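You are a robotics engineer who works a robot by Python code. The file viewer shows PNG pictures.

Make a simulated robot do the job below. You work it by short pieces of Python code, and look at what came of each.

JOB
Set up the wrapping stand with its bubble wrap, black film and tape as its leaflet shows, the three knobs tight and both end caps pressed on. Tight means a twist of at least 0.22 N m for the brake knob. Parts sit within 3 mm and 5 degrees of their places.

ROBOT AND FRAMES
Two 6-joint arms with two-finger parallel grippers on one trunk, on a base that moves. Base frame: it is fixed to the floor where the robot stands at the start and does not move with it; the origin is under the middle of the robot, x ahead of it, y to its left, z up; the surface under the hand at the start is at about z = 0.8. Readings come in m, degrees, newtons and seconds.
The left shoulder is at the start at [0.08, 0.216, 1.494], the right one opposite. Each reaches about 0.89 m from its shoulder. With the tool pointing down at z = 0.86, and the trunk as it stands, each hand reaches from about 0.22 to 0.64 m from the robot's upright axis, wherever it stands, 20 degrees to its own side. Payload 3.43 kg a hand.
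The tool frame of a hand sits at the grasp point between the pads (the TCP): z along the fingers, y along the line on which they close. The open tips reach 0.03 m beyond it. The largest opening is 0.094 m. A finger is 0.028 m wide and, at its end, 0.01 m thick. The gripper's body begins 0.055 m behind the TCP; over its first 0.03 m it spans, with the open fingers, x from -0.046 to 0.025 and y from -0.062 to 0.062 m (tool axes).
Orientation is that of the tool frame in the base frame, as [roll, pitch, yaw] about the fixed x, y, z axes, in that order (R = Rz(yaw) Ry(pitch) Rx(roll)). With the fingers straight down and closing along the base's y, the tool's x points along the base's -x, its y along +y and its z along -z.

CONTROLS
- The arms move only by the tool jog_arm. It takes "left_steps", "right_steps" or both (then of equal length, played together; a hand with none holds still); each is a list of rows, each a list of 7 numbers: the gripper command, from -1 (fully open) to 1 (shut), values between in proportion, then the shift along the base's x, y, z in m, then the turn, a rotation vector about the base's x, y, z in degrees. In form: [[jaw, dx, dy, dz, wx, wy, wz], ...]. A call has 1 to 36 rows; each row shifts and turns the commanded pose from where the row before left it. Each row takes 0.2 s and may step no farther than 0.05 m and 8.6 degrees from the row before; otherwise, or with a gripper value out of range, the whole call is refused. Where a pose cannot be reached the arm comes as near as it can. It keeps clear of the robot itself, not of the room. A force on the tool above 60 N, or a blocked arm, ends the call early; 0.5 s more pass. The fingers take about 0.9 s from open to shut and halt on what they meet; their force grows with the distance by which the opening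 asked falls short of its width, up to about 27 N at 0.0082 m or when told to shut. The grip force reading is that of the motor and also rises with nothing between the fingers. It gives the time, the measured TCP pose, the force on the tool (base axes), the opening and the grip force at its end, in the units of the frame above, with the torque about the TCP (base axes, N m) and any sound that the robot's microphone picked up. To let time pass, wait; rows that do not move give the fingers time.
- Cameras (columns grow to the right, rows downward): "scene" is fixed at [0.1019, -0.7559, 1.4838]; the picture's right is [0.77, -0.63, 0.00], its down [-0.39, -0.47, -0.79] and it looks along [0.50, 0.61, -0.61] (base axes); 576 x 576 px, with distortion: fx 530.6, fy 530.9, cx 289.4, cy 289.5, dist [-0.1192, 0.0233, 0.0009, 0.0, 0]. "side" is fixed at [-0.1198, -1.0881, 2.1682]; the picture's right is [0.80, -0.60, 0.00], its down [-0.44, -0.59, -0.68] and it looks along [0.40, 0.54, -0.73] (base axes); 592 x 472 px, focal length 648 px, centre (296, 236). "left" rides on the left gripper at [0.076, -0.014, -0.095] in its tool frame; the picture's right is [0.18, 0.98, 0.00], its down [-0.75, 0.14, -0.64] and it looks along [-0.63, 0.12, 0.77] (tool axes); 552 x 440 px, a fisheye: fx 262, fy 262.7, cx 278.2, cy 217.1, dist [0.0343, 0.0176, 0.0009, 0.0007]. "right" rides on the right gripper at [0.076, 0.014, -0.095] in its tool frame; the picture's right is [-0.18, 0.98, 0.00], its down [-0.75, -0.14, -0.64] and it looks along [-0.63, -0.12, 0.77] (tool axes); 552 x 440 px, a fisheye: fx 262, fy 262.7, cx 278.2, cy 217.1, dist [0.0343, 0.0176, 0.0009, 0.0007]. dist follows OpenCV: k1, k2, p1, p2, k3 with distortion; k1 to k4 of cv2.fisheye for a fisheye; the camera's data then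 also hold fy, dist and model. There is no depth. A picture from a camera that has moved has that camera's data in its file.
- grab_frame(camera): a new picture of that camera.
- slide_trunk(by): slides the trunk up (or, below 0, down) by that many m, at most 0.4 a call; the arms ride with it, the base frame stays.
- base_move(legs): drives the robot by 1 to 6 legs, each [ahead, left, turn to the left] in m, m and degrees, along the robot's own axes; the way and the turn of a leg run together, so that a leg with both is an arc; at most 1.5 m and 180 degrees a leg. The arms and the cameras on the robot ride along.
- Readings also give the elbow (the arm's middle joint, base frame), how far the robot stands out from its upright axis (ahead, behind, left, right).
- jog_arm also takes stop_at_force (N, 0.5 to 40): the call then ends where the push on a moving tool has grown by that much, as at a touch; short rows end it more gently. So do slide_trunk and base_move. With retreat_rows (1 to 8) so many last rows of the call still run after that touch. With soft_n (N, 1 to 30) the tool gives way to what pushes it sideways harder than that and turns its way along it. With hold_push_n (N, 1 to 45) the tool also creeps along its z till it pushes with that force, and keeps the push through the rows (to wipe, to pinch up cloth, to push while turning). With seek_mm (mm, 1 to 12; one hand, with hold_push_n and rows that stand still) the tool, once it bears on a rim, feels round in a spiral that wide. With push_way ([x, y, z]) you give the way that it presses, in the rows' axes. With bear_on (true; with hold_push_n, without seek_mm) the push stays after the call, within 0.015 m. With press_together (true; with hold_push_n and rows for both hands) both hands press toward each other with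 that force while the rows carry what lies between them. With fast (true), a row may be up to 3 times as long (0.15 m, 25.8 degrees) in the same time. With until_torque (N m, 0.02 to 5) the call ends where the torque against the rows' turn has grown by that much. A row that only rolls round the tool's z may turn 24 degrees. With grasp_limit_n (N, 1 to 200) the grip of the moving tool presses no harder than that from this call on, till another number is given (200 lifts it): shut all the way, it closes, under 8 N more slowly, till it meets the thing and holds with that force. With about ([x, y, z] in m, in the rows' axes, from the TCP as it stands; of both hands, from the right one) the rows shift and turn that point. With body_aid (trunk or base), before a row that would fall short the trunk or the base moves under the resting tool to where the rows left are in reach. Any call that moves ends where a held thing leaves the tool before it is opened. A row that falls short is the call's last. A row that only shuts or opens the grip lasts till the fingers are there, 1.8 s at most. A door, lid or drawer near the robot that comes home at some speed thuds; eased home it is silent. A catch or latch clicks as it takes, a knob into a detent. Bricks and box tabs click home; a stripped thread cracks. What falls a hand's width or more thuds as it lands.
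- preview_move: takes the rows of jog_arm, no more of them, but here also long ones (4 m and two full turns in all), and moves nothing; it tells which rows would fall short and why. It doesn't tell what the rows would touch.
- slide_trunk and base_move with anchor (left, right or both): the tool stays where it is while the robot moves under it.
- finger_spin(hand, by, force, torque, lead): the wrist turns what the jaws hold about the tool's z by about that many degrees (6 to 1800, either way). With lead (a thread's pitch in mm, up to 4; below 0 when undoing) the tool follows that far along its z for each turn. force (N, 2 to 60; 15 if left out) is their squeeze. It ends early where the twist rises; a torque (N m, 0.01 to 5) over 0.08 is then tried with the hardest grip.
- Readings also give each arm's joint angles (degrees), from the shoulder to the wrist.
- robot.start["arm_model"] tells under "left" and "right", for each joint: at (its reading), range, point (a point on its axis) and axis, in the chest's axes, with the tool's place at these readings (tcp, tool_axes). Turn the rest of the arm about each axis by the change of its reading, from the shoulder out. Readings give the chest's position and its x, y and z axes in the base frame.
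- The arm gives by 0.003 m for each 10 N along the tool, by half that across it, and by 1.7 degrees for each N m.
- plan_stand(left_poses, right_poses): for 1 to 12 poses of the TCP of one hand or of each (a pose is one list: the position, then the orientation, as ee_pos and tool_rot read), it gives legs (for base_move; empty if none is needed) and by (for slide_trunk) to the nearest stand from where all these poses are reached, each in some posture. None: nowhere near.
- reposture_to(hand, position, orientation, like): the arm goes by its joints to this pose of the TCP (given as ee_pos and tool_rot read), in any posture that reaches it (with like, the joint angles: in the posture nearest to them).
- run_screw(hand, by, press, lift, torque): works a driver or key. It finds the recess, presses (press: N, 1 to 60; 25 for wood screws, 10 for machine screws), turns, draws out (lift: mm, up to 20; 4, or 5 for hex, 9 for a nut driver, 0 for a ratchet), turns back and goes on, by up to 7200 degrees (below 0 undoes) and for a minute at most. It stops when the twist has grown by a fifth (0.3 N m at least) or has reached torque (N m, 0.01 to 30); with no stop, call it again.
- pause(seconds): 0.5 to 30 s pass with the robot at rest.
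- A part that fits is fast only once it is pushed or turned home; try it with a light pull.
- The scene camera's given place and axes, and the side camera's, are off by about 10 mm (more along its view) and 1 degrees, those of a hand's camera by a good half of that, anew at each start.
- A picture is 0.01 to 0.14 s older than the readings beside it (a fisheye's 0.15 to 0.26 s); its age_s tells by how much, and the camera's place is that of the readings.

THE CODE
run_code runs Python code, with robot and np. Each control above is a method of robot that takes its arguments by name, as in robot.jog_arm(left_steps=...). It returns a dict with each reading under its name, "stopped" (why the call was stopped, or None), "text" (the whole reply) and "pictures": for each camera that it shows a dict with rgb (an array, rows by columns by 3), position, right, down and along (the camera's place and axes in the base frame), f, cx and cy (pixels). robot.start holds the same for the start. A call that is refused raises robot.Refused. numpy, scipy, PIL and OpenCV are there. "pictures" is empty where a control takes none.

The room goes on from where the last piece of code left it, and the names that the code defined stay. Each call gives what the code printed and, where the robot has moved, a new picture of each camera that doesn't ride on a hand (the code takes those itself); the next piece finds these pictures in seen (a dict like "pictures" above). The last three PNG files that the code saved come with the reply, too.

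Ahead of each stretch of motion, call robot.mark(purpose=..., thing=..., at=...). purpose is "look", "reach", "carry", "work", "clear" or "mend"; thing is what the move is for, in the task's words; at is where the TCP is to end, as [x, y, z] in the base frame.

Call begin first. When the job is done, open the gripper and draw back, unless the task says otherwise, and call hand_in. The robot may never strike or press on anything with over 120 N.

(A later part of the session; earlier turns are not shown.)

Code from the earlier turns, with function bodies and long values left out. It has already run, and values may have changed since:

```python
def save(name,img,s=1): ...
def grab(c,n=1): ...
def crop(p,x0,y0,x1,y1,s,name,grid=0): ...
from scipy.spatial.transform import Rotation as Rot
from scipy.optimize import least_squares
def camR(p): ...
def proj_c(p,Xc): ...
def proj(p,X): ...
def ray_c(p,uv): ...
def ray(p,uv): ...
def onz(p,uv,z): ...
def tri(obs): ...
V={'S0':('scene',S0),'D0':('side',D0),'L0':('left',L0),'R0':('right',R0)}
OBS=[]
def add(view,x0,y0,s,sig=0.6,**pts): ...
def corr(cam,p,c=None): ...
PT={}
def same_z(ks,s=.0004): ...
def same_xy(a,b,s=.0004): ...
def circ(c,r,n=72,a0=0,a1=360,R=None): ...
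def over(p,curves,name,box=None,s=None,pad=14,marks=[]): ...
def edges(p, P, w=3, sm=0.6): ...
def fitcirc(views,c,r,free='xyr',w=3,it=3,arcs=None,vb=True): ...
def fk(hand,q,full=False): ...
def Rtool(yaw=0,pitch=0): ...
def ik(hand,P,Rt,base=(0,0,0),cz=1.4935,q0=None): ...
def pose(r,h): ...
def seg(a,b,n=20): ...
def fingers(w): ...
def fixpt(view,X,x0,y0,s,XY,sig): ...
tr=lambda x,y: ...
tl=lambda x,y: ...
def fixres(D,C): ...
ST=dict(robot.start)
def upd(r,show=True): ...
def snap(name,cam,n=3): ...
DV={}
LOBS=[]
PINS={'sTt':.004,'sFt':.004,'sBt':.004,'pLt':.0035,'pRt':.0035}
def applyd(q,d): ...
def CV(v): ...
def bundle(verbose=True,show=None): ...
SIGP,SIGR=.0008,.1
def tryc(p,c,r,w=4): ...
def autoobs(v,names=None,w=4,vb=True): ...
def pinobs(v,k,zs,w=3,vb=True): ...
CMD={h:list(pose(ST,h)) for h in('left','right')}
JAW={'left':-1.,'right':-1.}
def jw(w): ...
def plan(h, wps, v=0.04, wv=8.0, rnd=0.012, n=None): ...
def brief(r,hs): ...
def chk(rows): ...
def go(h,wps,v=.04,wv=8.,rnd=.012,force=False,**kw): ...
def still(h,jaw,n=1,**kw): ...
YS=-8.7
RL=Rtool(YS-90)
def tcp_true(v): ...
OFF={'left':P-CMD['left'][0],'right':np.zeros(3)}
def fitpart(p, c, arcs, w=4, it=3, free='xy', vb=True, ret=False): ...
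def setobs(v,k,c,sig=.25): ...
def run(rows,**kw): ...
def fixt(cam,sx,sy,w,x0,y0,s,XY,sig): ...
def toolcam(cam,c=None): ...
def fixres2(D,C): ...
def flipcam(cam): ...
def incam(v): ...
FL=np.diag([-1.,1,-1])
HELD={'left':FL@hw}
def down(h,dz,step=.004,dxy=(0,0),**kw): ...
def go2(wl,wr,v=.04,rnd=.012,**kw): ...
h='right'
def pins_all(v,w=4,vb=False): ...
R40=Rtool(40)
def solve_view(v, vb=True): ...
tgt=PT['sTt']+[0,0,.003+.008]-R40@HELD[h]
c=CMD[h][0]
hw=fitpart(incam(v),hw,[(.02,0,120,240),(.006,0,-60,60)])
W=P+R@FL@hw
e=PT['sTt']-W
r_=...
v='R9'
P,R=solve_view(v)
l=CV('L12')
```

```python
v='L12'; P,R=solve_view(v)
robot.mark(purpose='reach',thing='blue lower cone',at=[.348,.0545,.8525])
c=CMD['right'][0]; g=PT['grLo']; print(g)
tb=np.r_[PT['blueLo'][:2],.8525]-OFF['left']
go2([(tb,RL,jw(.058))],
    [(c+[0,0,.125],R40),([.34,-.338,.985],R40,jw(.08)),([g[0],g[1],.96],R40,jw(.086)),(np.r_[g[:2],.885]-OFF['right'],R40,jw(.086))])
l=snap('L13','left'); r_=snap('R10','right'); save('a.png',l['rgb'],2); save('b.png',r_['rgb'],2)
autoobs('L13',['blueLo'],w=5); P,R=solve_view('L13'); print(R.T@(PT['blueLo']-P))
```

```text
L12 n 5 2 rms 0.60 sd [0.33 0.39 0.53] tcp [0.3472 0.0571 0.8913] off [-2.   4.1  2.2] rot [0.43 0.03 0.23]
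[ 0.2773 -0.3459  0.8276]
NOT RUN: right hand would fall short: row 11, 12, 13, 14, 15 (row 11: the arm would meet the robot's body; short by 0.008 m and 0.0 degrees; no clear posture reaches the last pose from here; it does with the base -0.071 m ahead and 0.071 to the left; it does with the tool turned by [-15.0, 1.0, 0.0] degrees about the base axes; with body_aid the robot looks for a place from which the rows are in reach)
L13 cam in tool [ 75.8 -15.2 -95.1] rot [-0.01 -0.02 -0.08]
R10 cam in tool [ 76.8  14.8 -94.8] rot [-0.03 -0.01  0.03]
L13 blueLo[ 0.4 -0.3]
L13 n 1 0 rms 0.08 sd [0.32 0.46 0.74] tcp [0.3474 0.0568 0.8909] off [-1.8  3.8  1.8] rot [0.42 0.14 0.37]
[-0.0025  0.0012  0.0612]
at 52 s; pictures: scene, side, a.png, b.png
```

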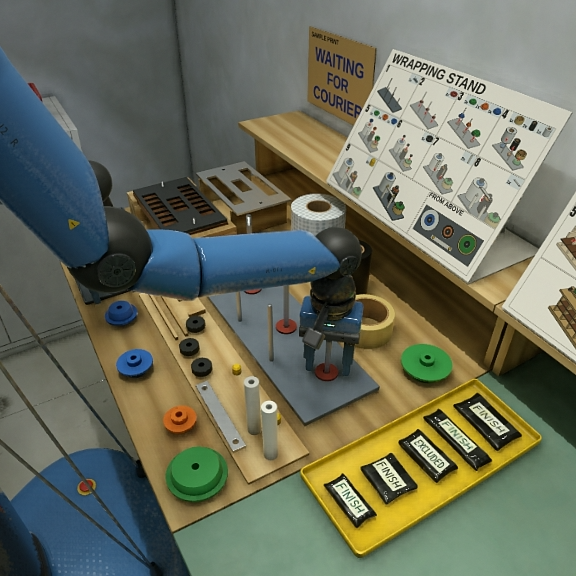

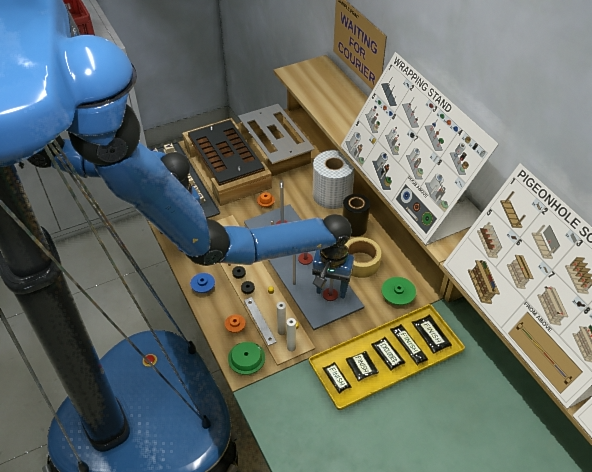

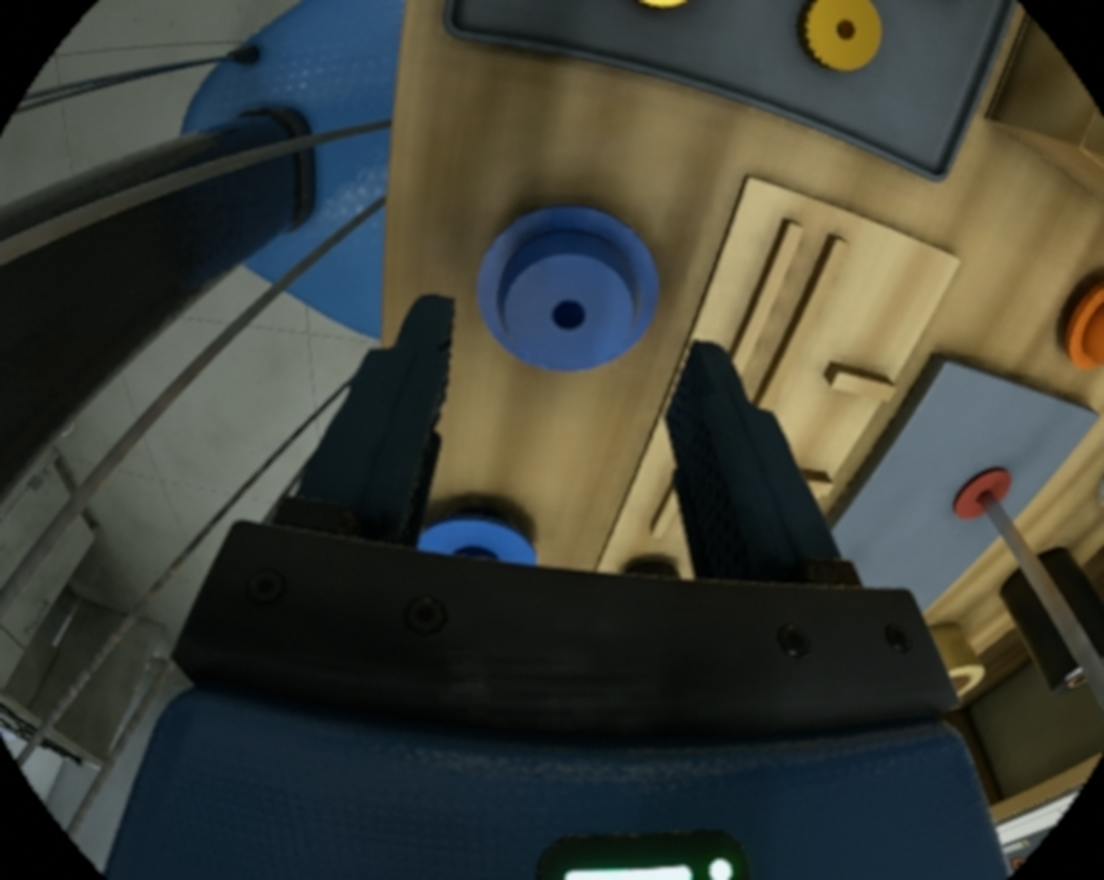

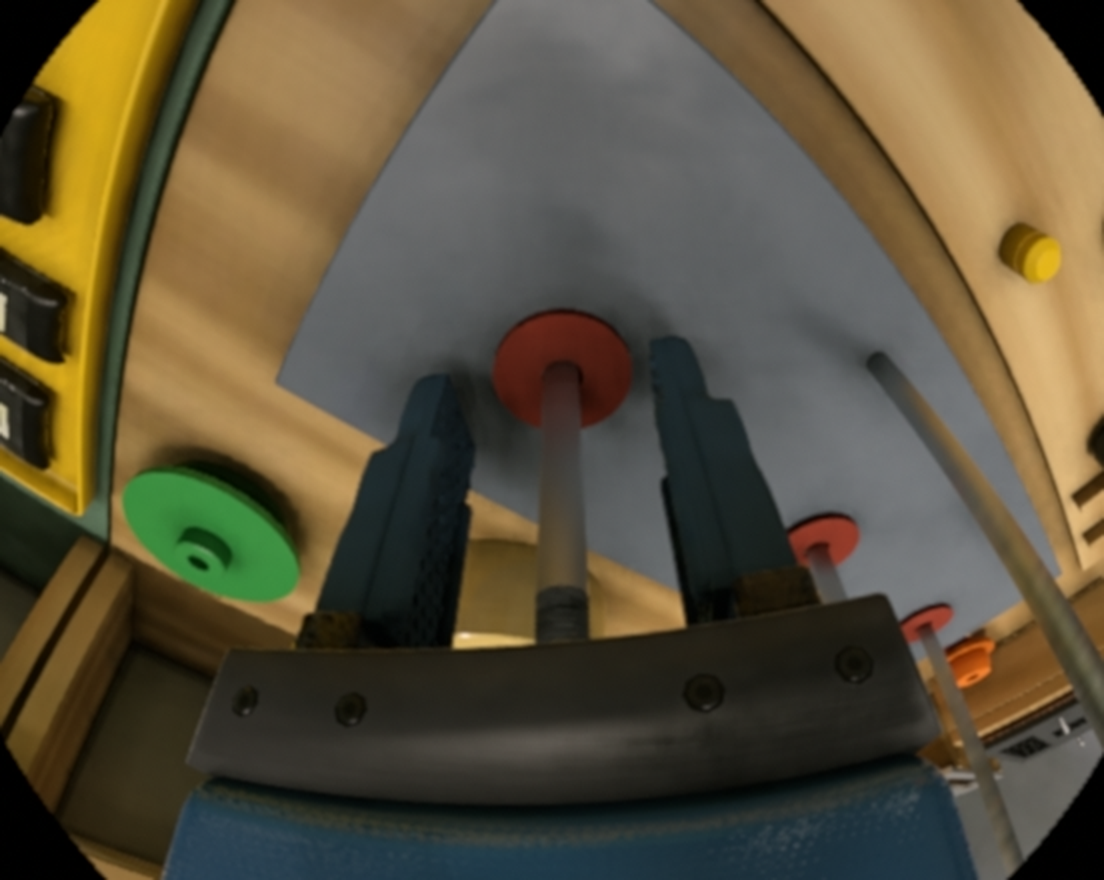

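```python
def probe(h,P,R):
    d=np.array(P)-OFF[h]-CMD[h][0]; w=np.degrees(Rot.from_matrix(R@CMD[h][1].T).as_rotvec())
    up=[JAW[h],0,0,max(0,.96-CMD[h][0][2]),0,0,0]; d[2]-=up[3]
    t=robot.preview_move(**{h+'_steps':[up,[JAW[h],*d,*w]]})['text']
    return t[:150]
for z in(.85,.88,.92):
    for yaw in(40,-9,-60): print('grLo',z,yaw,probe('right',[.277,-.346,z],Rtool(yaw)))
for x in(.29,.30,.32,.34):
    print('x',x,probe('right',[x,-.346,.97],Rtool(40)))
for h_,p in(('right',[.306,-.25,.85]),('right',[.306,-.25,.93]),('right',[.307,-.09,.85]),('left',[.307,-.09,.85]),('left',[.307,-.09,.93]),('right',[.39,-.333,1.0]),('right',[.365,-.275,.84])):
    print(h_,p,probe(h_,p,Rtool(-9)))
```

```text
grLo 0.85 40 right hand would fall short: row 2 (row 2: the arm would meet the robot's body; short by 0.038 m and 0.0 degrees; no clear posture reaches the last po
grLo 0.85 -9 right hand would fall short: row 2 (row 2: the arm would meet the robot's body; short by 0.038 m and 6.0 degrees; no clear posture reaches the last po
grLo 0.85 -60 right hand would fall short: row 2 (row 2: the arm would meet the robot's body; short by 0.038 m and 13.0 degrees; no clear posture reaches the last p
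grLo 0.88 40 right hand would fall short: row 2 (row 2: the arm would meet the robot's body; short by 0.042 m and 0.0 degrees; no clear posture reaches the last po
grLo 0.88 -9 right hand would fall short: row 2 (row 2: the arm would meet the robot's body; short by 0.042 m and 7.0 degrees; no clear posture reaches the last po
grLo 0.88 -60 right hand would fall short: row 2 (row 2: the arm would meet the robot's body; short by 0.04 m and 14.0 degrees; no clear posture reaches the last po
grLo 0.92 40 right hand would fall short: row 2 (row 2: the arm would meet the robot's body; short by 0.042 m and 0.0 degrees; no clear posture reaches the last po
grLo 0.92 -9 right hand would fall short: row 2 (row 2: the arm would meet the robot's body; short by 0.042 m and 7.0 degrees; no clear posture reaches the last po
grLo 0.92 -60 right hand would fall short: row 2 (row 2: the arm would meet the robot's body; short by 0.041 m and 14.0 degrees; no clear posture reaches the last p
x 0.29 right hand would fall short: row 2 (row 2: the arm would meet the robot's body; short by 0.028 m and 0.0 degrees; no clear posture reaches the last po
x 0.3 right hand would fall short: row 2 (row 2: the arm would meet the robot's body; short by 0.018 m and 0.0 degrees; no clear posture reaches the last po
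x 0.32 every row is in reach
x 0.34 every row is in reach
right [0.306, -0.25, 0.85] every row is in reach
right [0.306, -0.25, 0.93] every row is in reach
right [0.307, -0.09, 0.85] every row is in reach
left [0.307, -0.09, 0.85] every row is in reach
left [0.307, -0.09, 0.93] every row is in reach
right [0.39, -0.333, 1.0] every row is in reach
right [0.365, -0.275, 0.84] every row is in reach
at 52 s; pictures: scene, side
```

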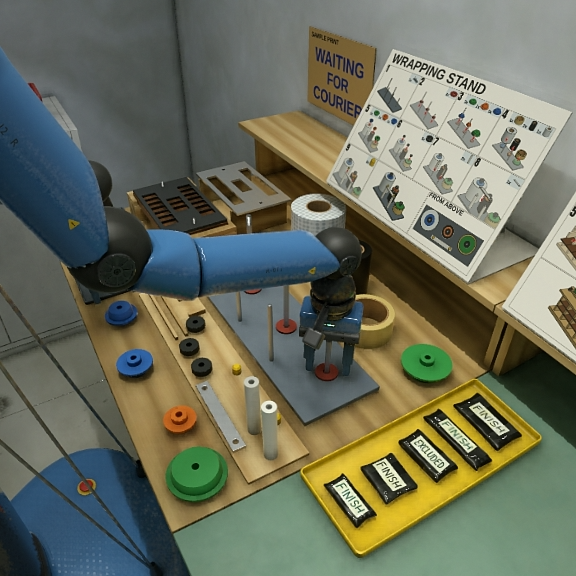

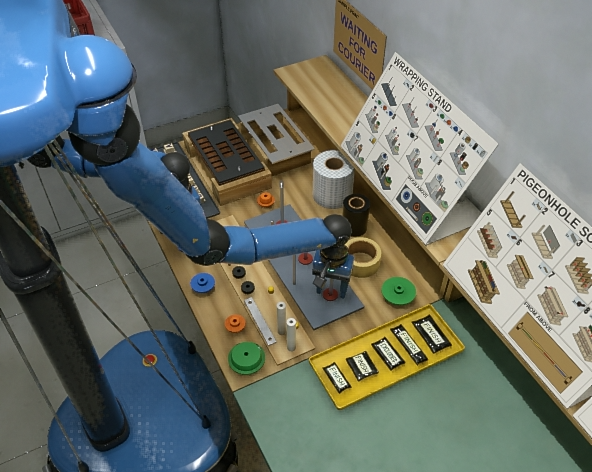

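```python
for yaw in(40,55,70):
  for p in(-8,-10,-12,-14):
    print(yaw,p,[probe('right',[.277,-.346,z],Rtool(yaw,p))[:22] for z in(.85,.90,.97)], probe('right',[.557,-.319,.97],Rtool(yaw,p))[:22],probe('right',[.40,-.33,1.0],Rtool(yaw,p))[:22])
print(Rtool(40,-12)[:,2])
```

```text
40 -8 ['right hand would fall ', 'right hand would fall ', 'right hand would fall '] every row is in reach every row is in reach
40 -10 ['every row is in reach', 'right hand would fall ', 'right hand would fall '] every row is in reach every row is in reach
40 -12 ['every row is in reach', 'every row is in reach', 'every row is in reach'] every row is in reach every row is in reach
40 -14 ['every row is in reach', 'every row is in reach', 'every row is in reach'] every row is in reach right hand would fall 
55 -8 ['right hand would fall ', 'right hand would fall ', 'right hand would fall '] every row is in reach every row is in reach
55 -10 ['every row is in reach', 'right hand would fall ', 'right hand would fall '] every row is in reach every row is in reach
55 -12 ['every row is in reach', 'every row is in reach', 'every row is in reach'] every row is in reach every row is in reach
55 -14 ['every row is in reach', 'every row is in reach', 'every row is in reach'] every row is in reach every row is in reach
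70 -8 ['right hand would fall ', 'right hand would fall ', 'right hand would fall '] every row is in reach every row is in reach
70 -10 ['right hand would fall ', 'right hand would fall ', 'right hand would fall '] every row is in reach every row is in reach
70 -12 ['every row is in reach', 'every row is in reach', 'right hand would fall '] every row is in reach every row is in reach
70 -14 ['every row is in reach', 'every row is in reach', 'every row is in reach'] every row is in reach every row is in reach
[-0.1593 -0.1336 -0.9781]
at 52 s; pictures: scene, side
```

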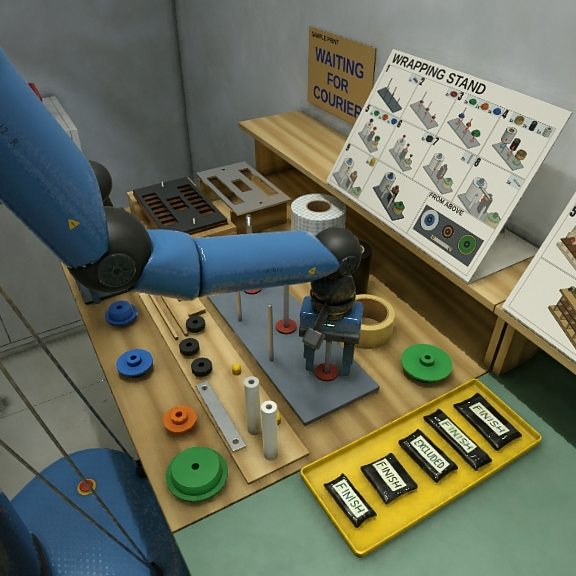

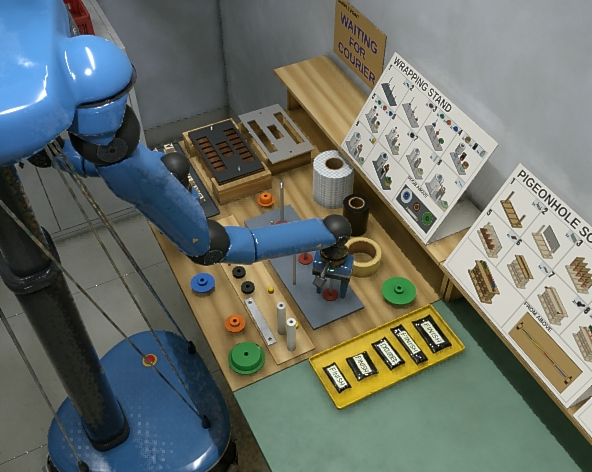

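```python
V.pop('L13'); V.pop('R10'); OBS[:]=[o for o in OBS if o[0] not in('L13','R10')]; DV.pop('L13',None)
P,R=solve_view('L12')
RG=Rtool(45,-12)
c=CMD['right'][0]; g=PT['grLo']; gt=g-RG[:,2]*.028
tb=np.r_[PT['blueLo'][:2],.8525]-OFF['left']
r=go2([(tb,RL,jw(.058))],
    [(c+[0,0,.125],R40),([.34,-.333,.98],RG,jw(.08)),([gt[0],gt[1],.955],RG,jw(.086)),(np.r_[gt[:2],.885]-OFF['right'],RG,jw(.086))])
if r:
    l=snap('L13','left'); r_=snap('R10','right'); save('a.png',l['rgb'],2); save('b.png',r_['rgb'],2)
    autoobs('L13',['blueLo'],w=5); P,R=solve_view('L13'); print(R.T@(PT['blueLo']-P))
```

```text
L12 n 5 2 rms 0.60 sd [0.33 0.39 0.53] tcp [0.3472 0.0571 0.8913] off [-2.   4.1  2.2] rot [0.43 0.03 0.23]
left pos [0.3482 0.0542 0.853 ] -cmd [-1.9  3.8  2.7] rot [0.44 0.24 0.3 ] F [1.0, -0.6, -0.1] T [-0.01, 0.02, 0.02] w 0.0583 ff 0.0
right pos [ 0.2808 -0.3397  0.8857] -cmd [-1.6  1.4  0.4] rot [ 0.07 -0.07 -0.1 ] F [0.3, -0.6, -0.6] T [0.01, 0.01, -0.03] w 0.0852 ff 0.0
t 55.5 chest [0.07, -0.0017, 1.4938] stopped None | left joints allow a turn about the tool's z of: [110.0, -230.0] / right joints allow a turn about the tool's z of: [240.0, -100.0]
L13 cam in tool [ 77.  -15.4 -94.6] rot [-0.   -0.08  0.02]
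R10 cam in tool [ 76.4  14.2 -94.8] rot [0.04 0.04 0.06]
L13 blueLo[1.  0.6]
L13 n 1 0 rms 0.13 sd [0.27 0.51 0.71] tcp [0.3478 0.0548 0.8521] off [-2.3  4.4  1.8] rot [0.35 0.27 0.27]
[-0.0004  0.0005  0.0224]
at 56 s; pictures: scene, side, a.png, b.png
```

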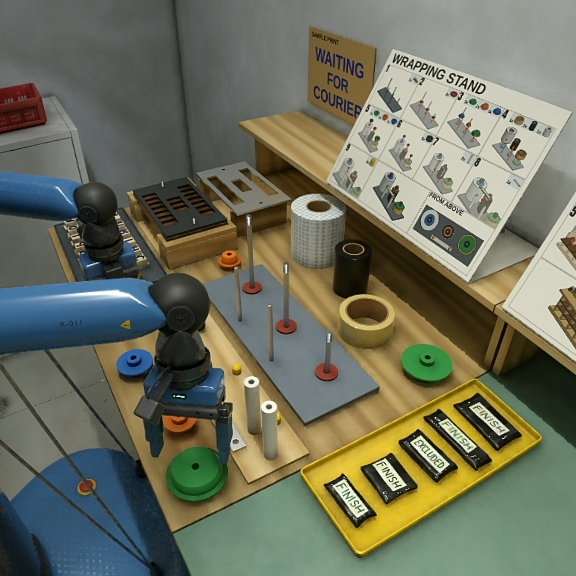

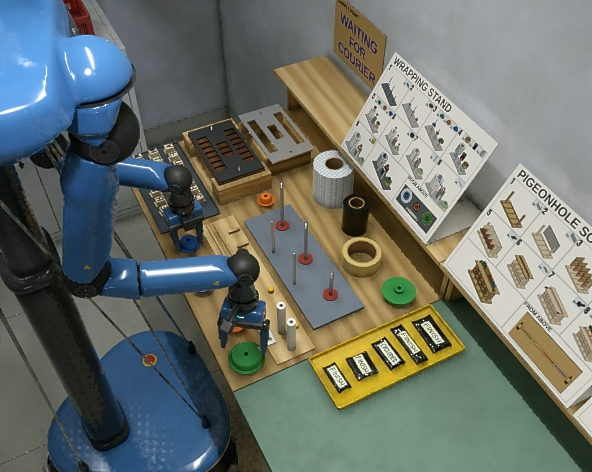

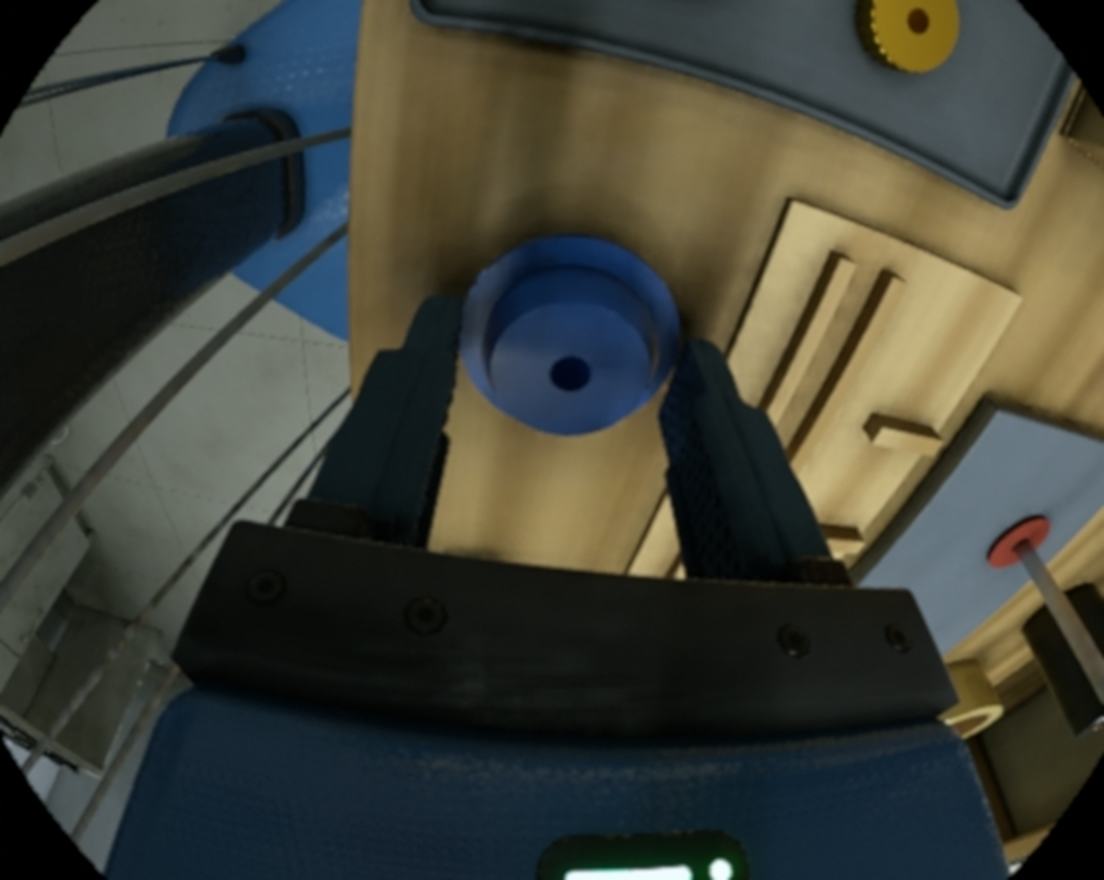

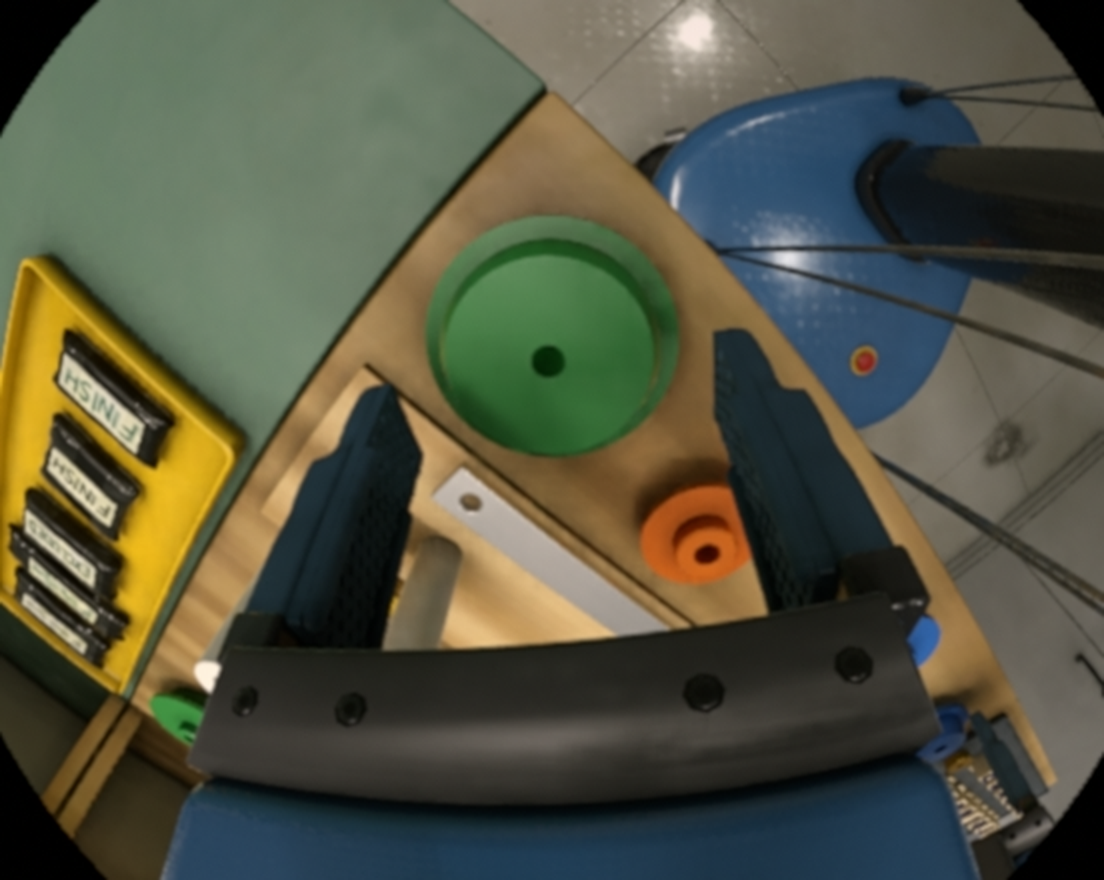

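```python
h='left'
add('L13',0,0,2,sig=.7,trNL=(790,198),trFL=(1021,297),plNL=(999,410)); pinobs('L13','sBt',[.83,.86,.89,.92]); P,R=solve_view('L13')
r=run({h:[[jw(.030),0,0,0,0,0,0]]*2},grasp_limit_n=15)
v='L14'; l=snap(v,h); add(v,0,0,2,sig=.7,trNL=(790,198),trFL=(1021,297),plNL=(999,410))
# the hand has not moved: use the earlier pose for the new picture
q=CV('L13'); q['rgb']=l['rgb']; OBS[:]=[o for o in OBS if o[0]!=v]
c=fitpart(q,PT['blueLo'],[(.0053,0,-180,180)],w=3); c2=fitpart(q,c-[0,0,.0163],[(.0322,0,-60,60)],w=3); 
HELD[h]=R.T@(c-P); print(HELD[h]); crop(l,190,100,380,250,6,'b.png',10)
if .040<r['left_grip_width']<.049:
    tgt=PT['sBt']+[0,0,.027+.007]-RL@HELD[h]
    robot.mark(purpose='carry',thing='blue lower cone to the bubble wrap spindle',at=[.599,-.043,.935])
    c0=CMD[h][0]
    go(h,[(c0+[0.005,0,.06],RL),([.50,0.0,1.035],RL),(tgt-np.array([-.001,.002,.001]),RL)],rnd=.02)
    v='L15'; l=snap(v,h); over(l,[seg(PT[k[:2]+'b'],PT[k],30) for k in PINS],'a.png',box=(0,0,552,330),s=2)
```

```text
L13 sBt 0.2(d9.6) - - -3.6(d9.2)
L13 n 4 2 rms 2.92 sd [0.26 0.39 0.48] tcp [0.3479 0.055  0.8525] off [-2.2  4.6  2.2] rot [0.29 0.25 0.26]
left pos [0.3493 0.0539 0.8529] -cmd [-0.8  3.5  2.6] rot [0.44 0.24 0.3 ] F [0.3, 0.5, 1.2] T [0.01, 0.0, 0.0] w 0.0464 ff 14.9
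t 56.9 chest [0.0699, -0.0017, 1.4939] stopped None | left joints allow a turn about the tool's z of: [110.0, -230.0]
L14 cam in tool [ 76.  -17.2 -96.8] rot [ 0.09 -0.05 -0.  ]
c [0.3475 0.0553 0.8297] med 0.10 n 90
c [0.3474 0.0552 0.8134] med 0.19 n 30
[ 0.0001 -0.0003  0.0228]
left pos [0.3527 0.0529 0.8822] -cmd [ 2.5  1.5 -0.8] rot [ 0.1  -0.01  0.5 ] F [-0.5, 0.1, 0.3] T [0.02, 0.02, -0.01] w 0.0296 ff 0.0
t 57.9 chest [0.0701, -0.0017, 1.4939] stopped stopped in row 3 (left hand): the held thing left the tool; the commanded pose is now the measured one | left joints allow a turn about the tool's z of: [110.0, -230.0] / stopped in row 3 (left hand): the held thing left the tool; the commanded pose is now the measured one
L15 cam in tool [ 75.3 -16.2 -96.1] rot [0.04 0.07 0.11]
a.png box (0, 0, 552, 330) s 2
at 58 s; pictures: scene, side, b.png, a.png
```

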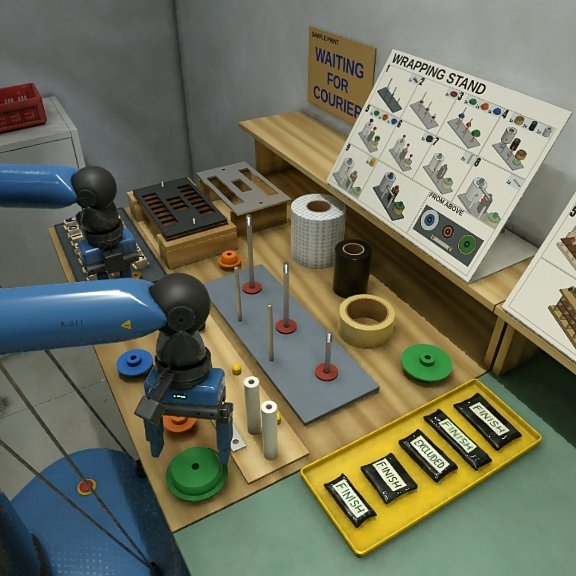

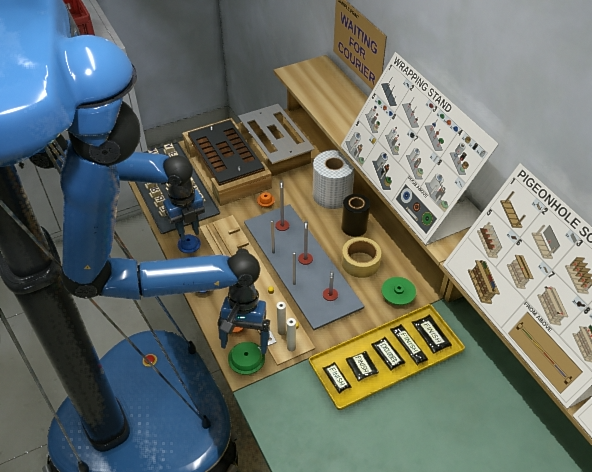

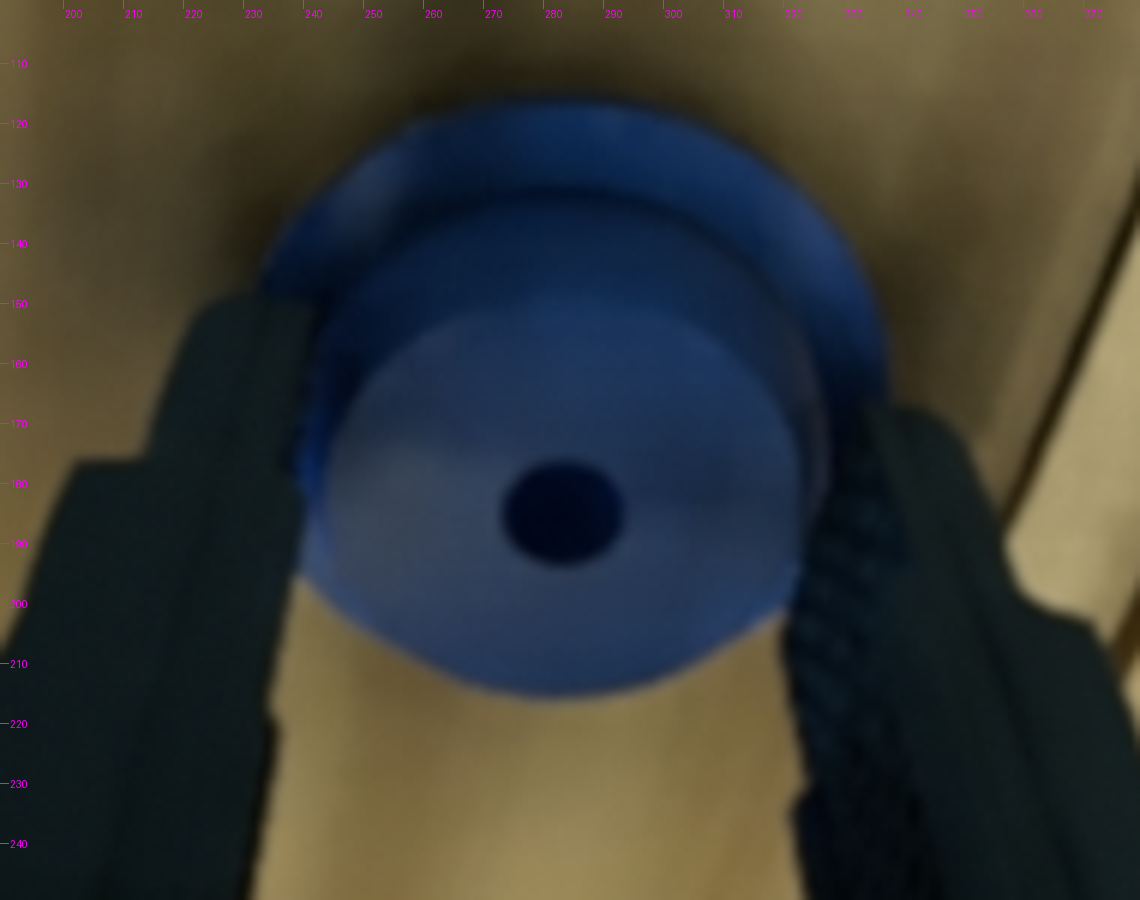

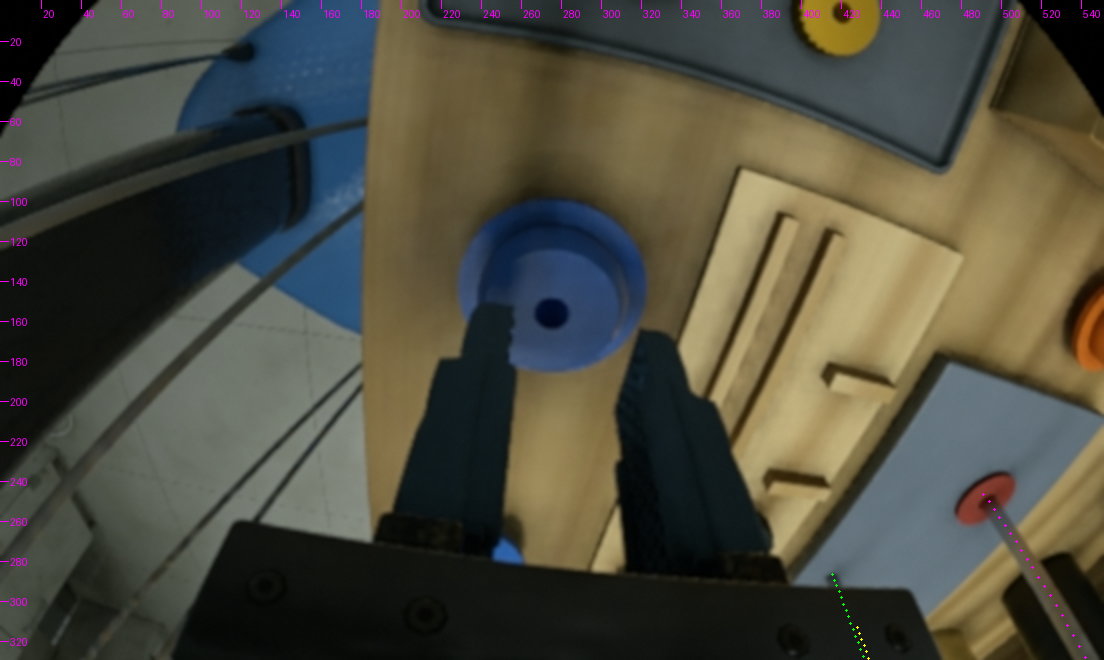

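```python
CMD['left']=[np.array(ST['left_ee_pos'])-np.array([-.0015,.003,.002]),pose(ST,'left')[1]]
LOBS[:]=[o for o in LOBS if not(o[0]=='L13' and o[2]>.9)]
v='L15'; add(v,0,0,2,sig=.7,trNL=(740,168),trFL=(963,257),plNL=(947,362)); pinobs(v,'sBt',[.83,.86,.89]); P,R=solve_view(v)
c=fitpart(CV(v),PT['blueLo'],[(.0053,0,-180,180)],w=4); c2=fitpart(CV(v),c-[0,0,.0163],[(.0322,0,-90,90)],w=3)
def stretch(p,box,s,name,g=.6):
    q=(255*(p['rgb']/255.)**g).astype(np.uint8); crop(q,*box,s,name,10)
stretch(V['L2'][1],(50,110,160,220),10,'a.png'); stretch(V['R2'][1],(490,230,552,295),14,'b.png'); stretch(V['R10'][1],(200,95,350,240),8,'c.png')
```

```text
L15 sBt -0.4(d9.8) -0.5(d9.4) -
L15 n 3 2 rms 0.59 sd [0.62 0.45 0.79] tcp [0.3534 0.0529 0.8832] off [-0.8  3.   3. ] rot [ 0.09 -0.05 -0.15]
c [0.3486 0.0546 0.8297] med 0.10 n 90
c [0.3487 0.0542 0.8134] med 0.20 n 45
at 58 s; pictures: a.png, b.png, c.png
```

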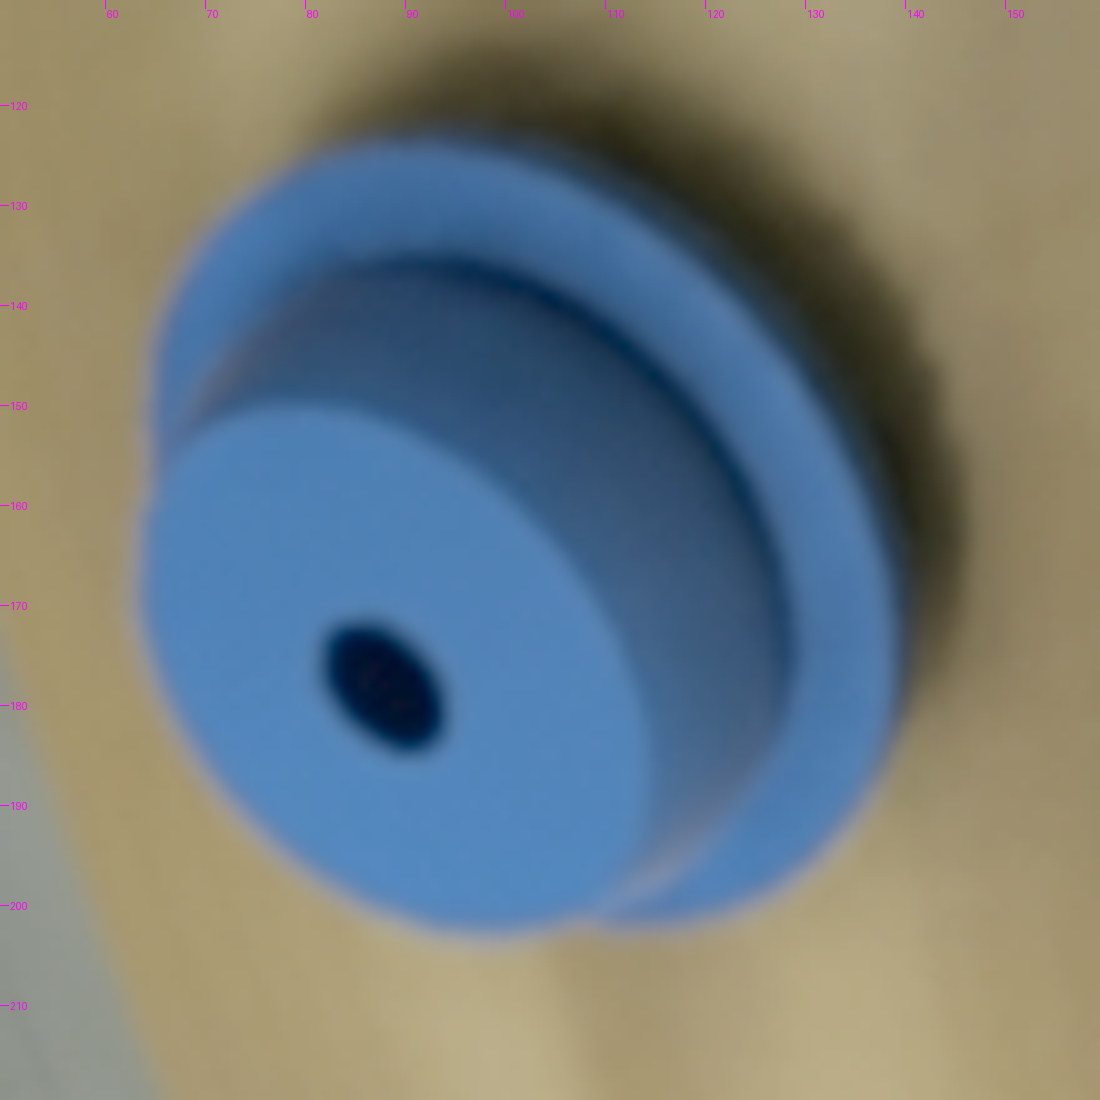

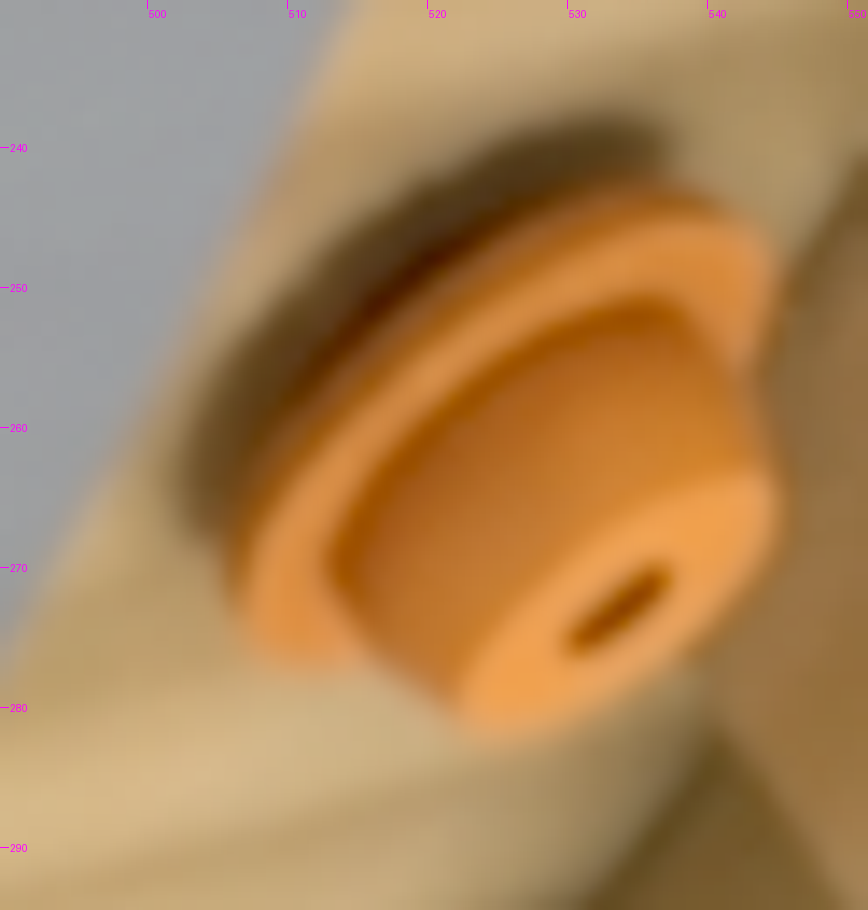

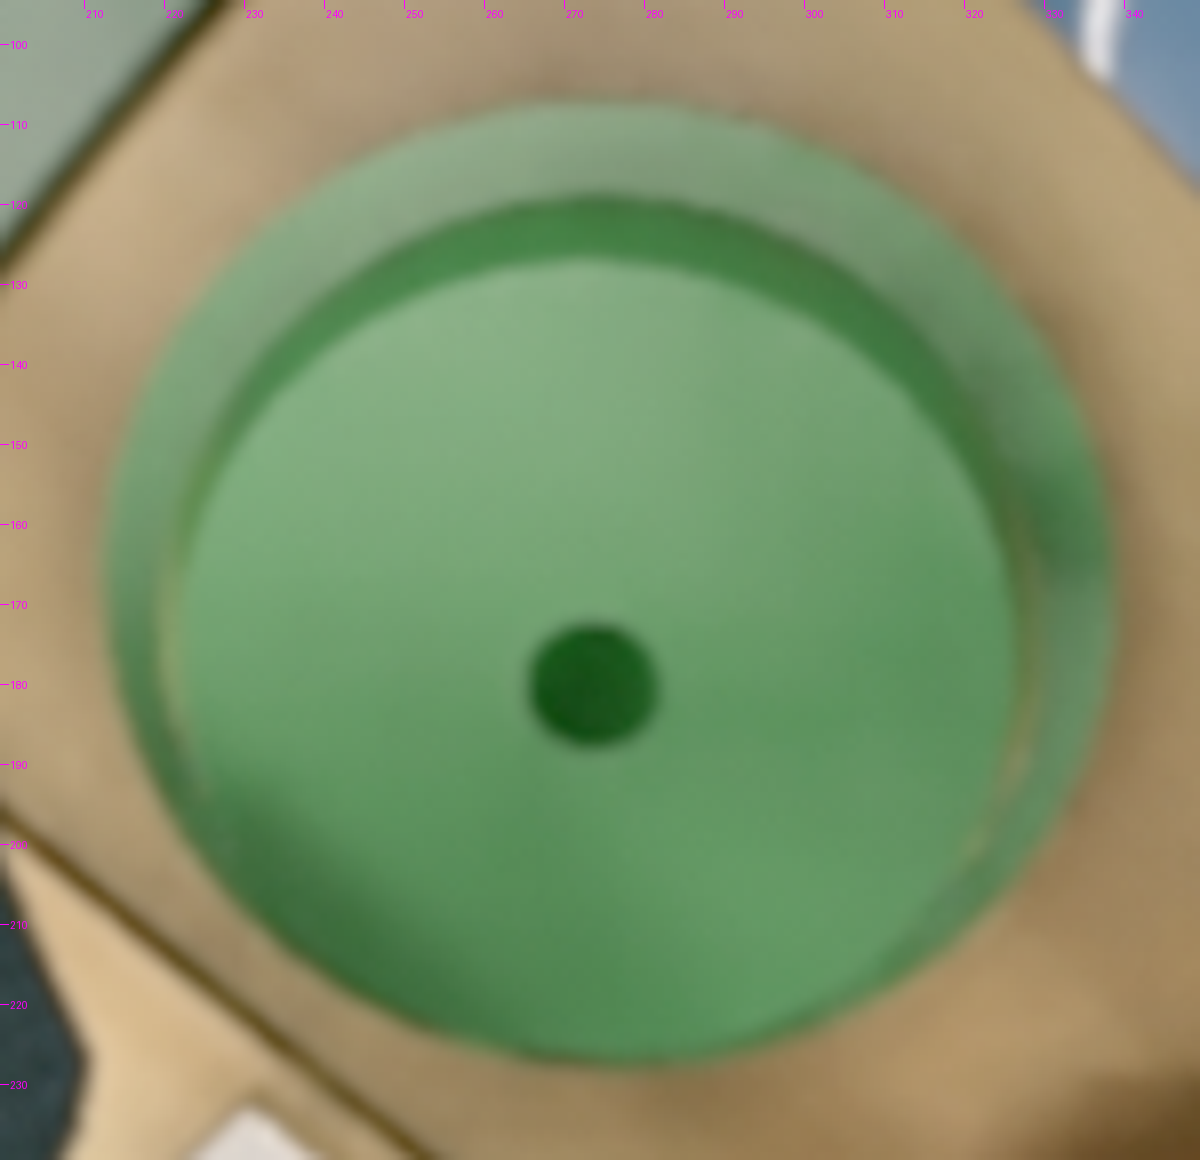

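```python
PT['blueLo']=c.copy(); OBS[:]=[o for o in OBS if o[1]!='blueLo']
RB=Rtool(YS-90,-27); G=np.array([-.003,0,.027])
fz=.8119
tg=np.r_[PT['blueLo'][:2],fz]-RB@G
print(tg,probe('left',PT['sBt']+[0,0,.018]-RB@G,RB),probe('left',PT['sBt']-[0,0,.122]-RB@G,RB))
robot.mark(purpose='mend',thing='blue lower cone',at=tg.tolist())
r=go('left',[(tg+[0,0,.03]-OFF['left'],Rtool(YS-90,-20),jw(.078)),(tg+[0,0,.012]-OFF['left'],RB,jw(.078))])
v='L16'; l=snap(v,'left'); save('a.png',l['rgb'],2)
```

```text
[0.3472 0.0451 0.8373] every row is in reach every row is in reach
left pos [0.3465 0.0456 0.8479] -cmd [-1.5  3.5  1.6] rot [ 0.24  0.23 -0.16] F [-0.2, -0.4, -0.4] T [0.03, 0.03, -0.01] w 0.0782 ff 0.0
t 59.6 chest [0.0699, -0.0018, 1.4939] stopped None | left joints allow a turn about the tool's z of: [130.0, -210.0]
L16 cam in tool [ 75.8 -15.8 -95. ] rot [ 0.18 -0.04 -0.07]
at 60 s; pictures: scene, side, a.png
```

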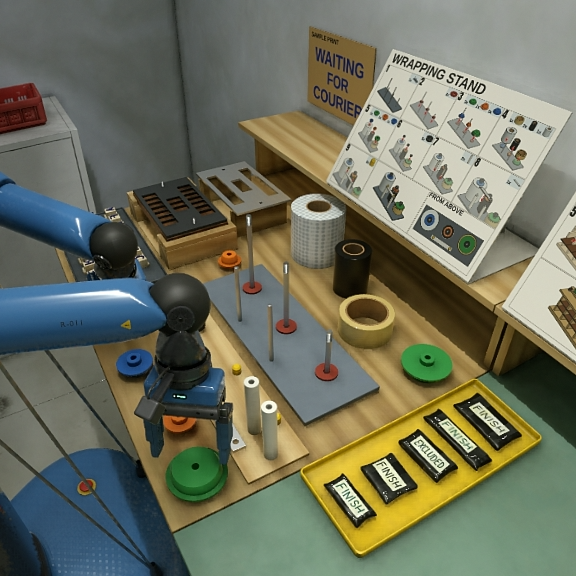

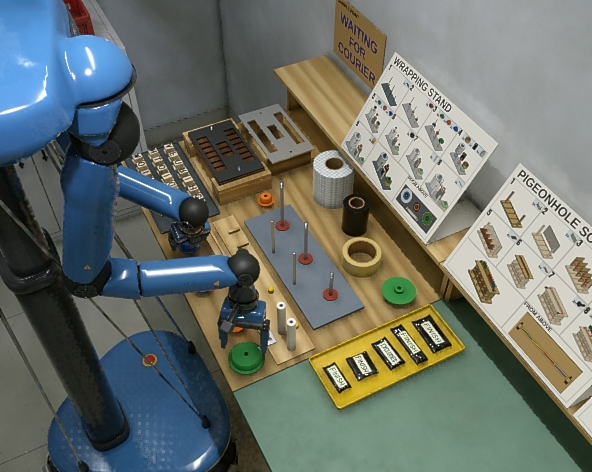

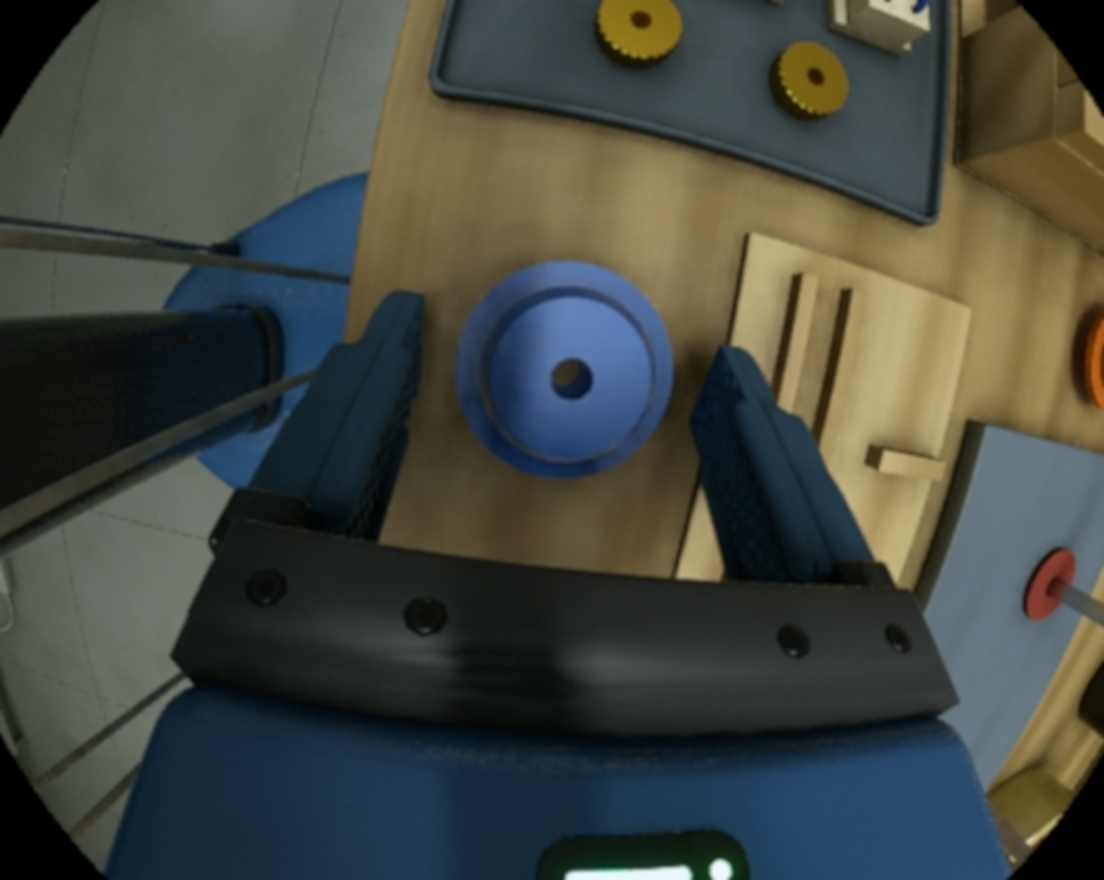

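```python
h='left'
add(v,0,0,2,sig=.7,trNL=(749,233),trFL=(970,309),plNL=(986,425)); pinobs(v,'sBt',[.83,.845]); autoobs(v,['blueLo'],w=5); P,R=solve_view(v)
fitcirc([CV(v)],PT['blueLo']-[0,0,.0163],.0322,'xyz'); fitcirc([CV(v)],PT['blueLo'],.0214,'xyz')
tg=np.r_[PT['blueLo'][:2],fz]-R@G; e=tg-P; print(e)
j=JAW[h]; rows=[[j,e[0],e[1],-.004,0,0,0]]+[[j,0,0,(e[2]+.004)/4,0,0,0]]*4
r=run({h:rows},stop_at_force=3)
r=run({h:[[jw(.05),0,0,0,0,0,0]]*2},grasp_limit_n=18)
v='L17'; l=snap(v,h); save('a.png',l['rgb'],2)
```

```text
L16 sBt 0.1(d9.5) 0.2(d9.7)
L16 blueLo[-0.2  0.2]
L16 n 4 2 rms 0.48 sd [0.25 0.27 0.59] tcp [0.3466 0.0459 0.8479] off [-1.4  3.8  1.6] rot [ 0.22  0.32 -0.03]
c [0.3487 0.0545 0.8137] d 64.4 med 0.10 n 72
c [0.3489 0.0544 0.8277] d 42.8 med 0.10 n 65
[ 0.0007 -0.0009 -0.0107]
left pos [0.3467 0.0444 0.8364] -cmd [-2.   3.2  0.7] rot [ 0.14  0.25 -0.16] F [0.3, 0.7, -0.6] T [0.0, 0.01, 0.02] w 0.0782 ff 0.0
t 60.9 chest [0.07, -0.0018, 1.4938] stopped None | left joints allow a turn about the tool's z of: [130.0, -210.0]
left pos [0.347  0.0432 0.8383] -cmd [-1.7  2.   2.6] rot [ 0.24  0.23 -0.16] F [-0.9, 0.5, 0.5] T [0.04, 0.03, -0.02] w 0.0629 ff 15.9
t 62.3 chest [0.0699, -0.0018, 1.4939] stopped None | left joints allow a turn about the tool's z of: [130.0, -210.0]
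L17 cam in tool [ 75.7 -15.9 -95.2] rot [ 0.19 -0.12 -0.08]
at 62 s; pictures: scene, side, a.png
```

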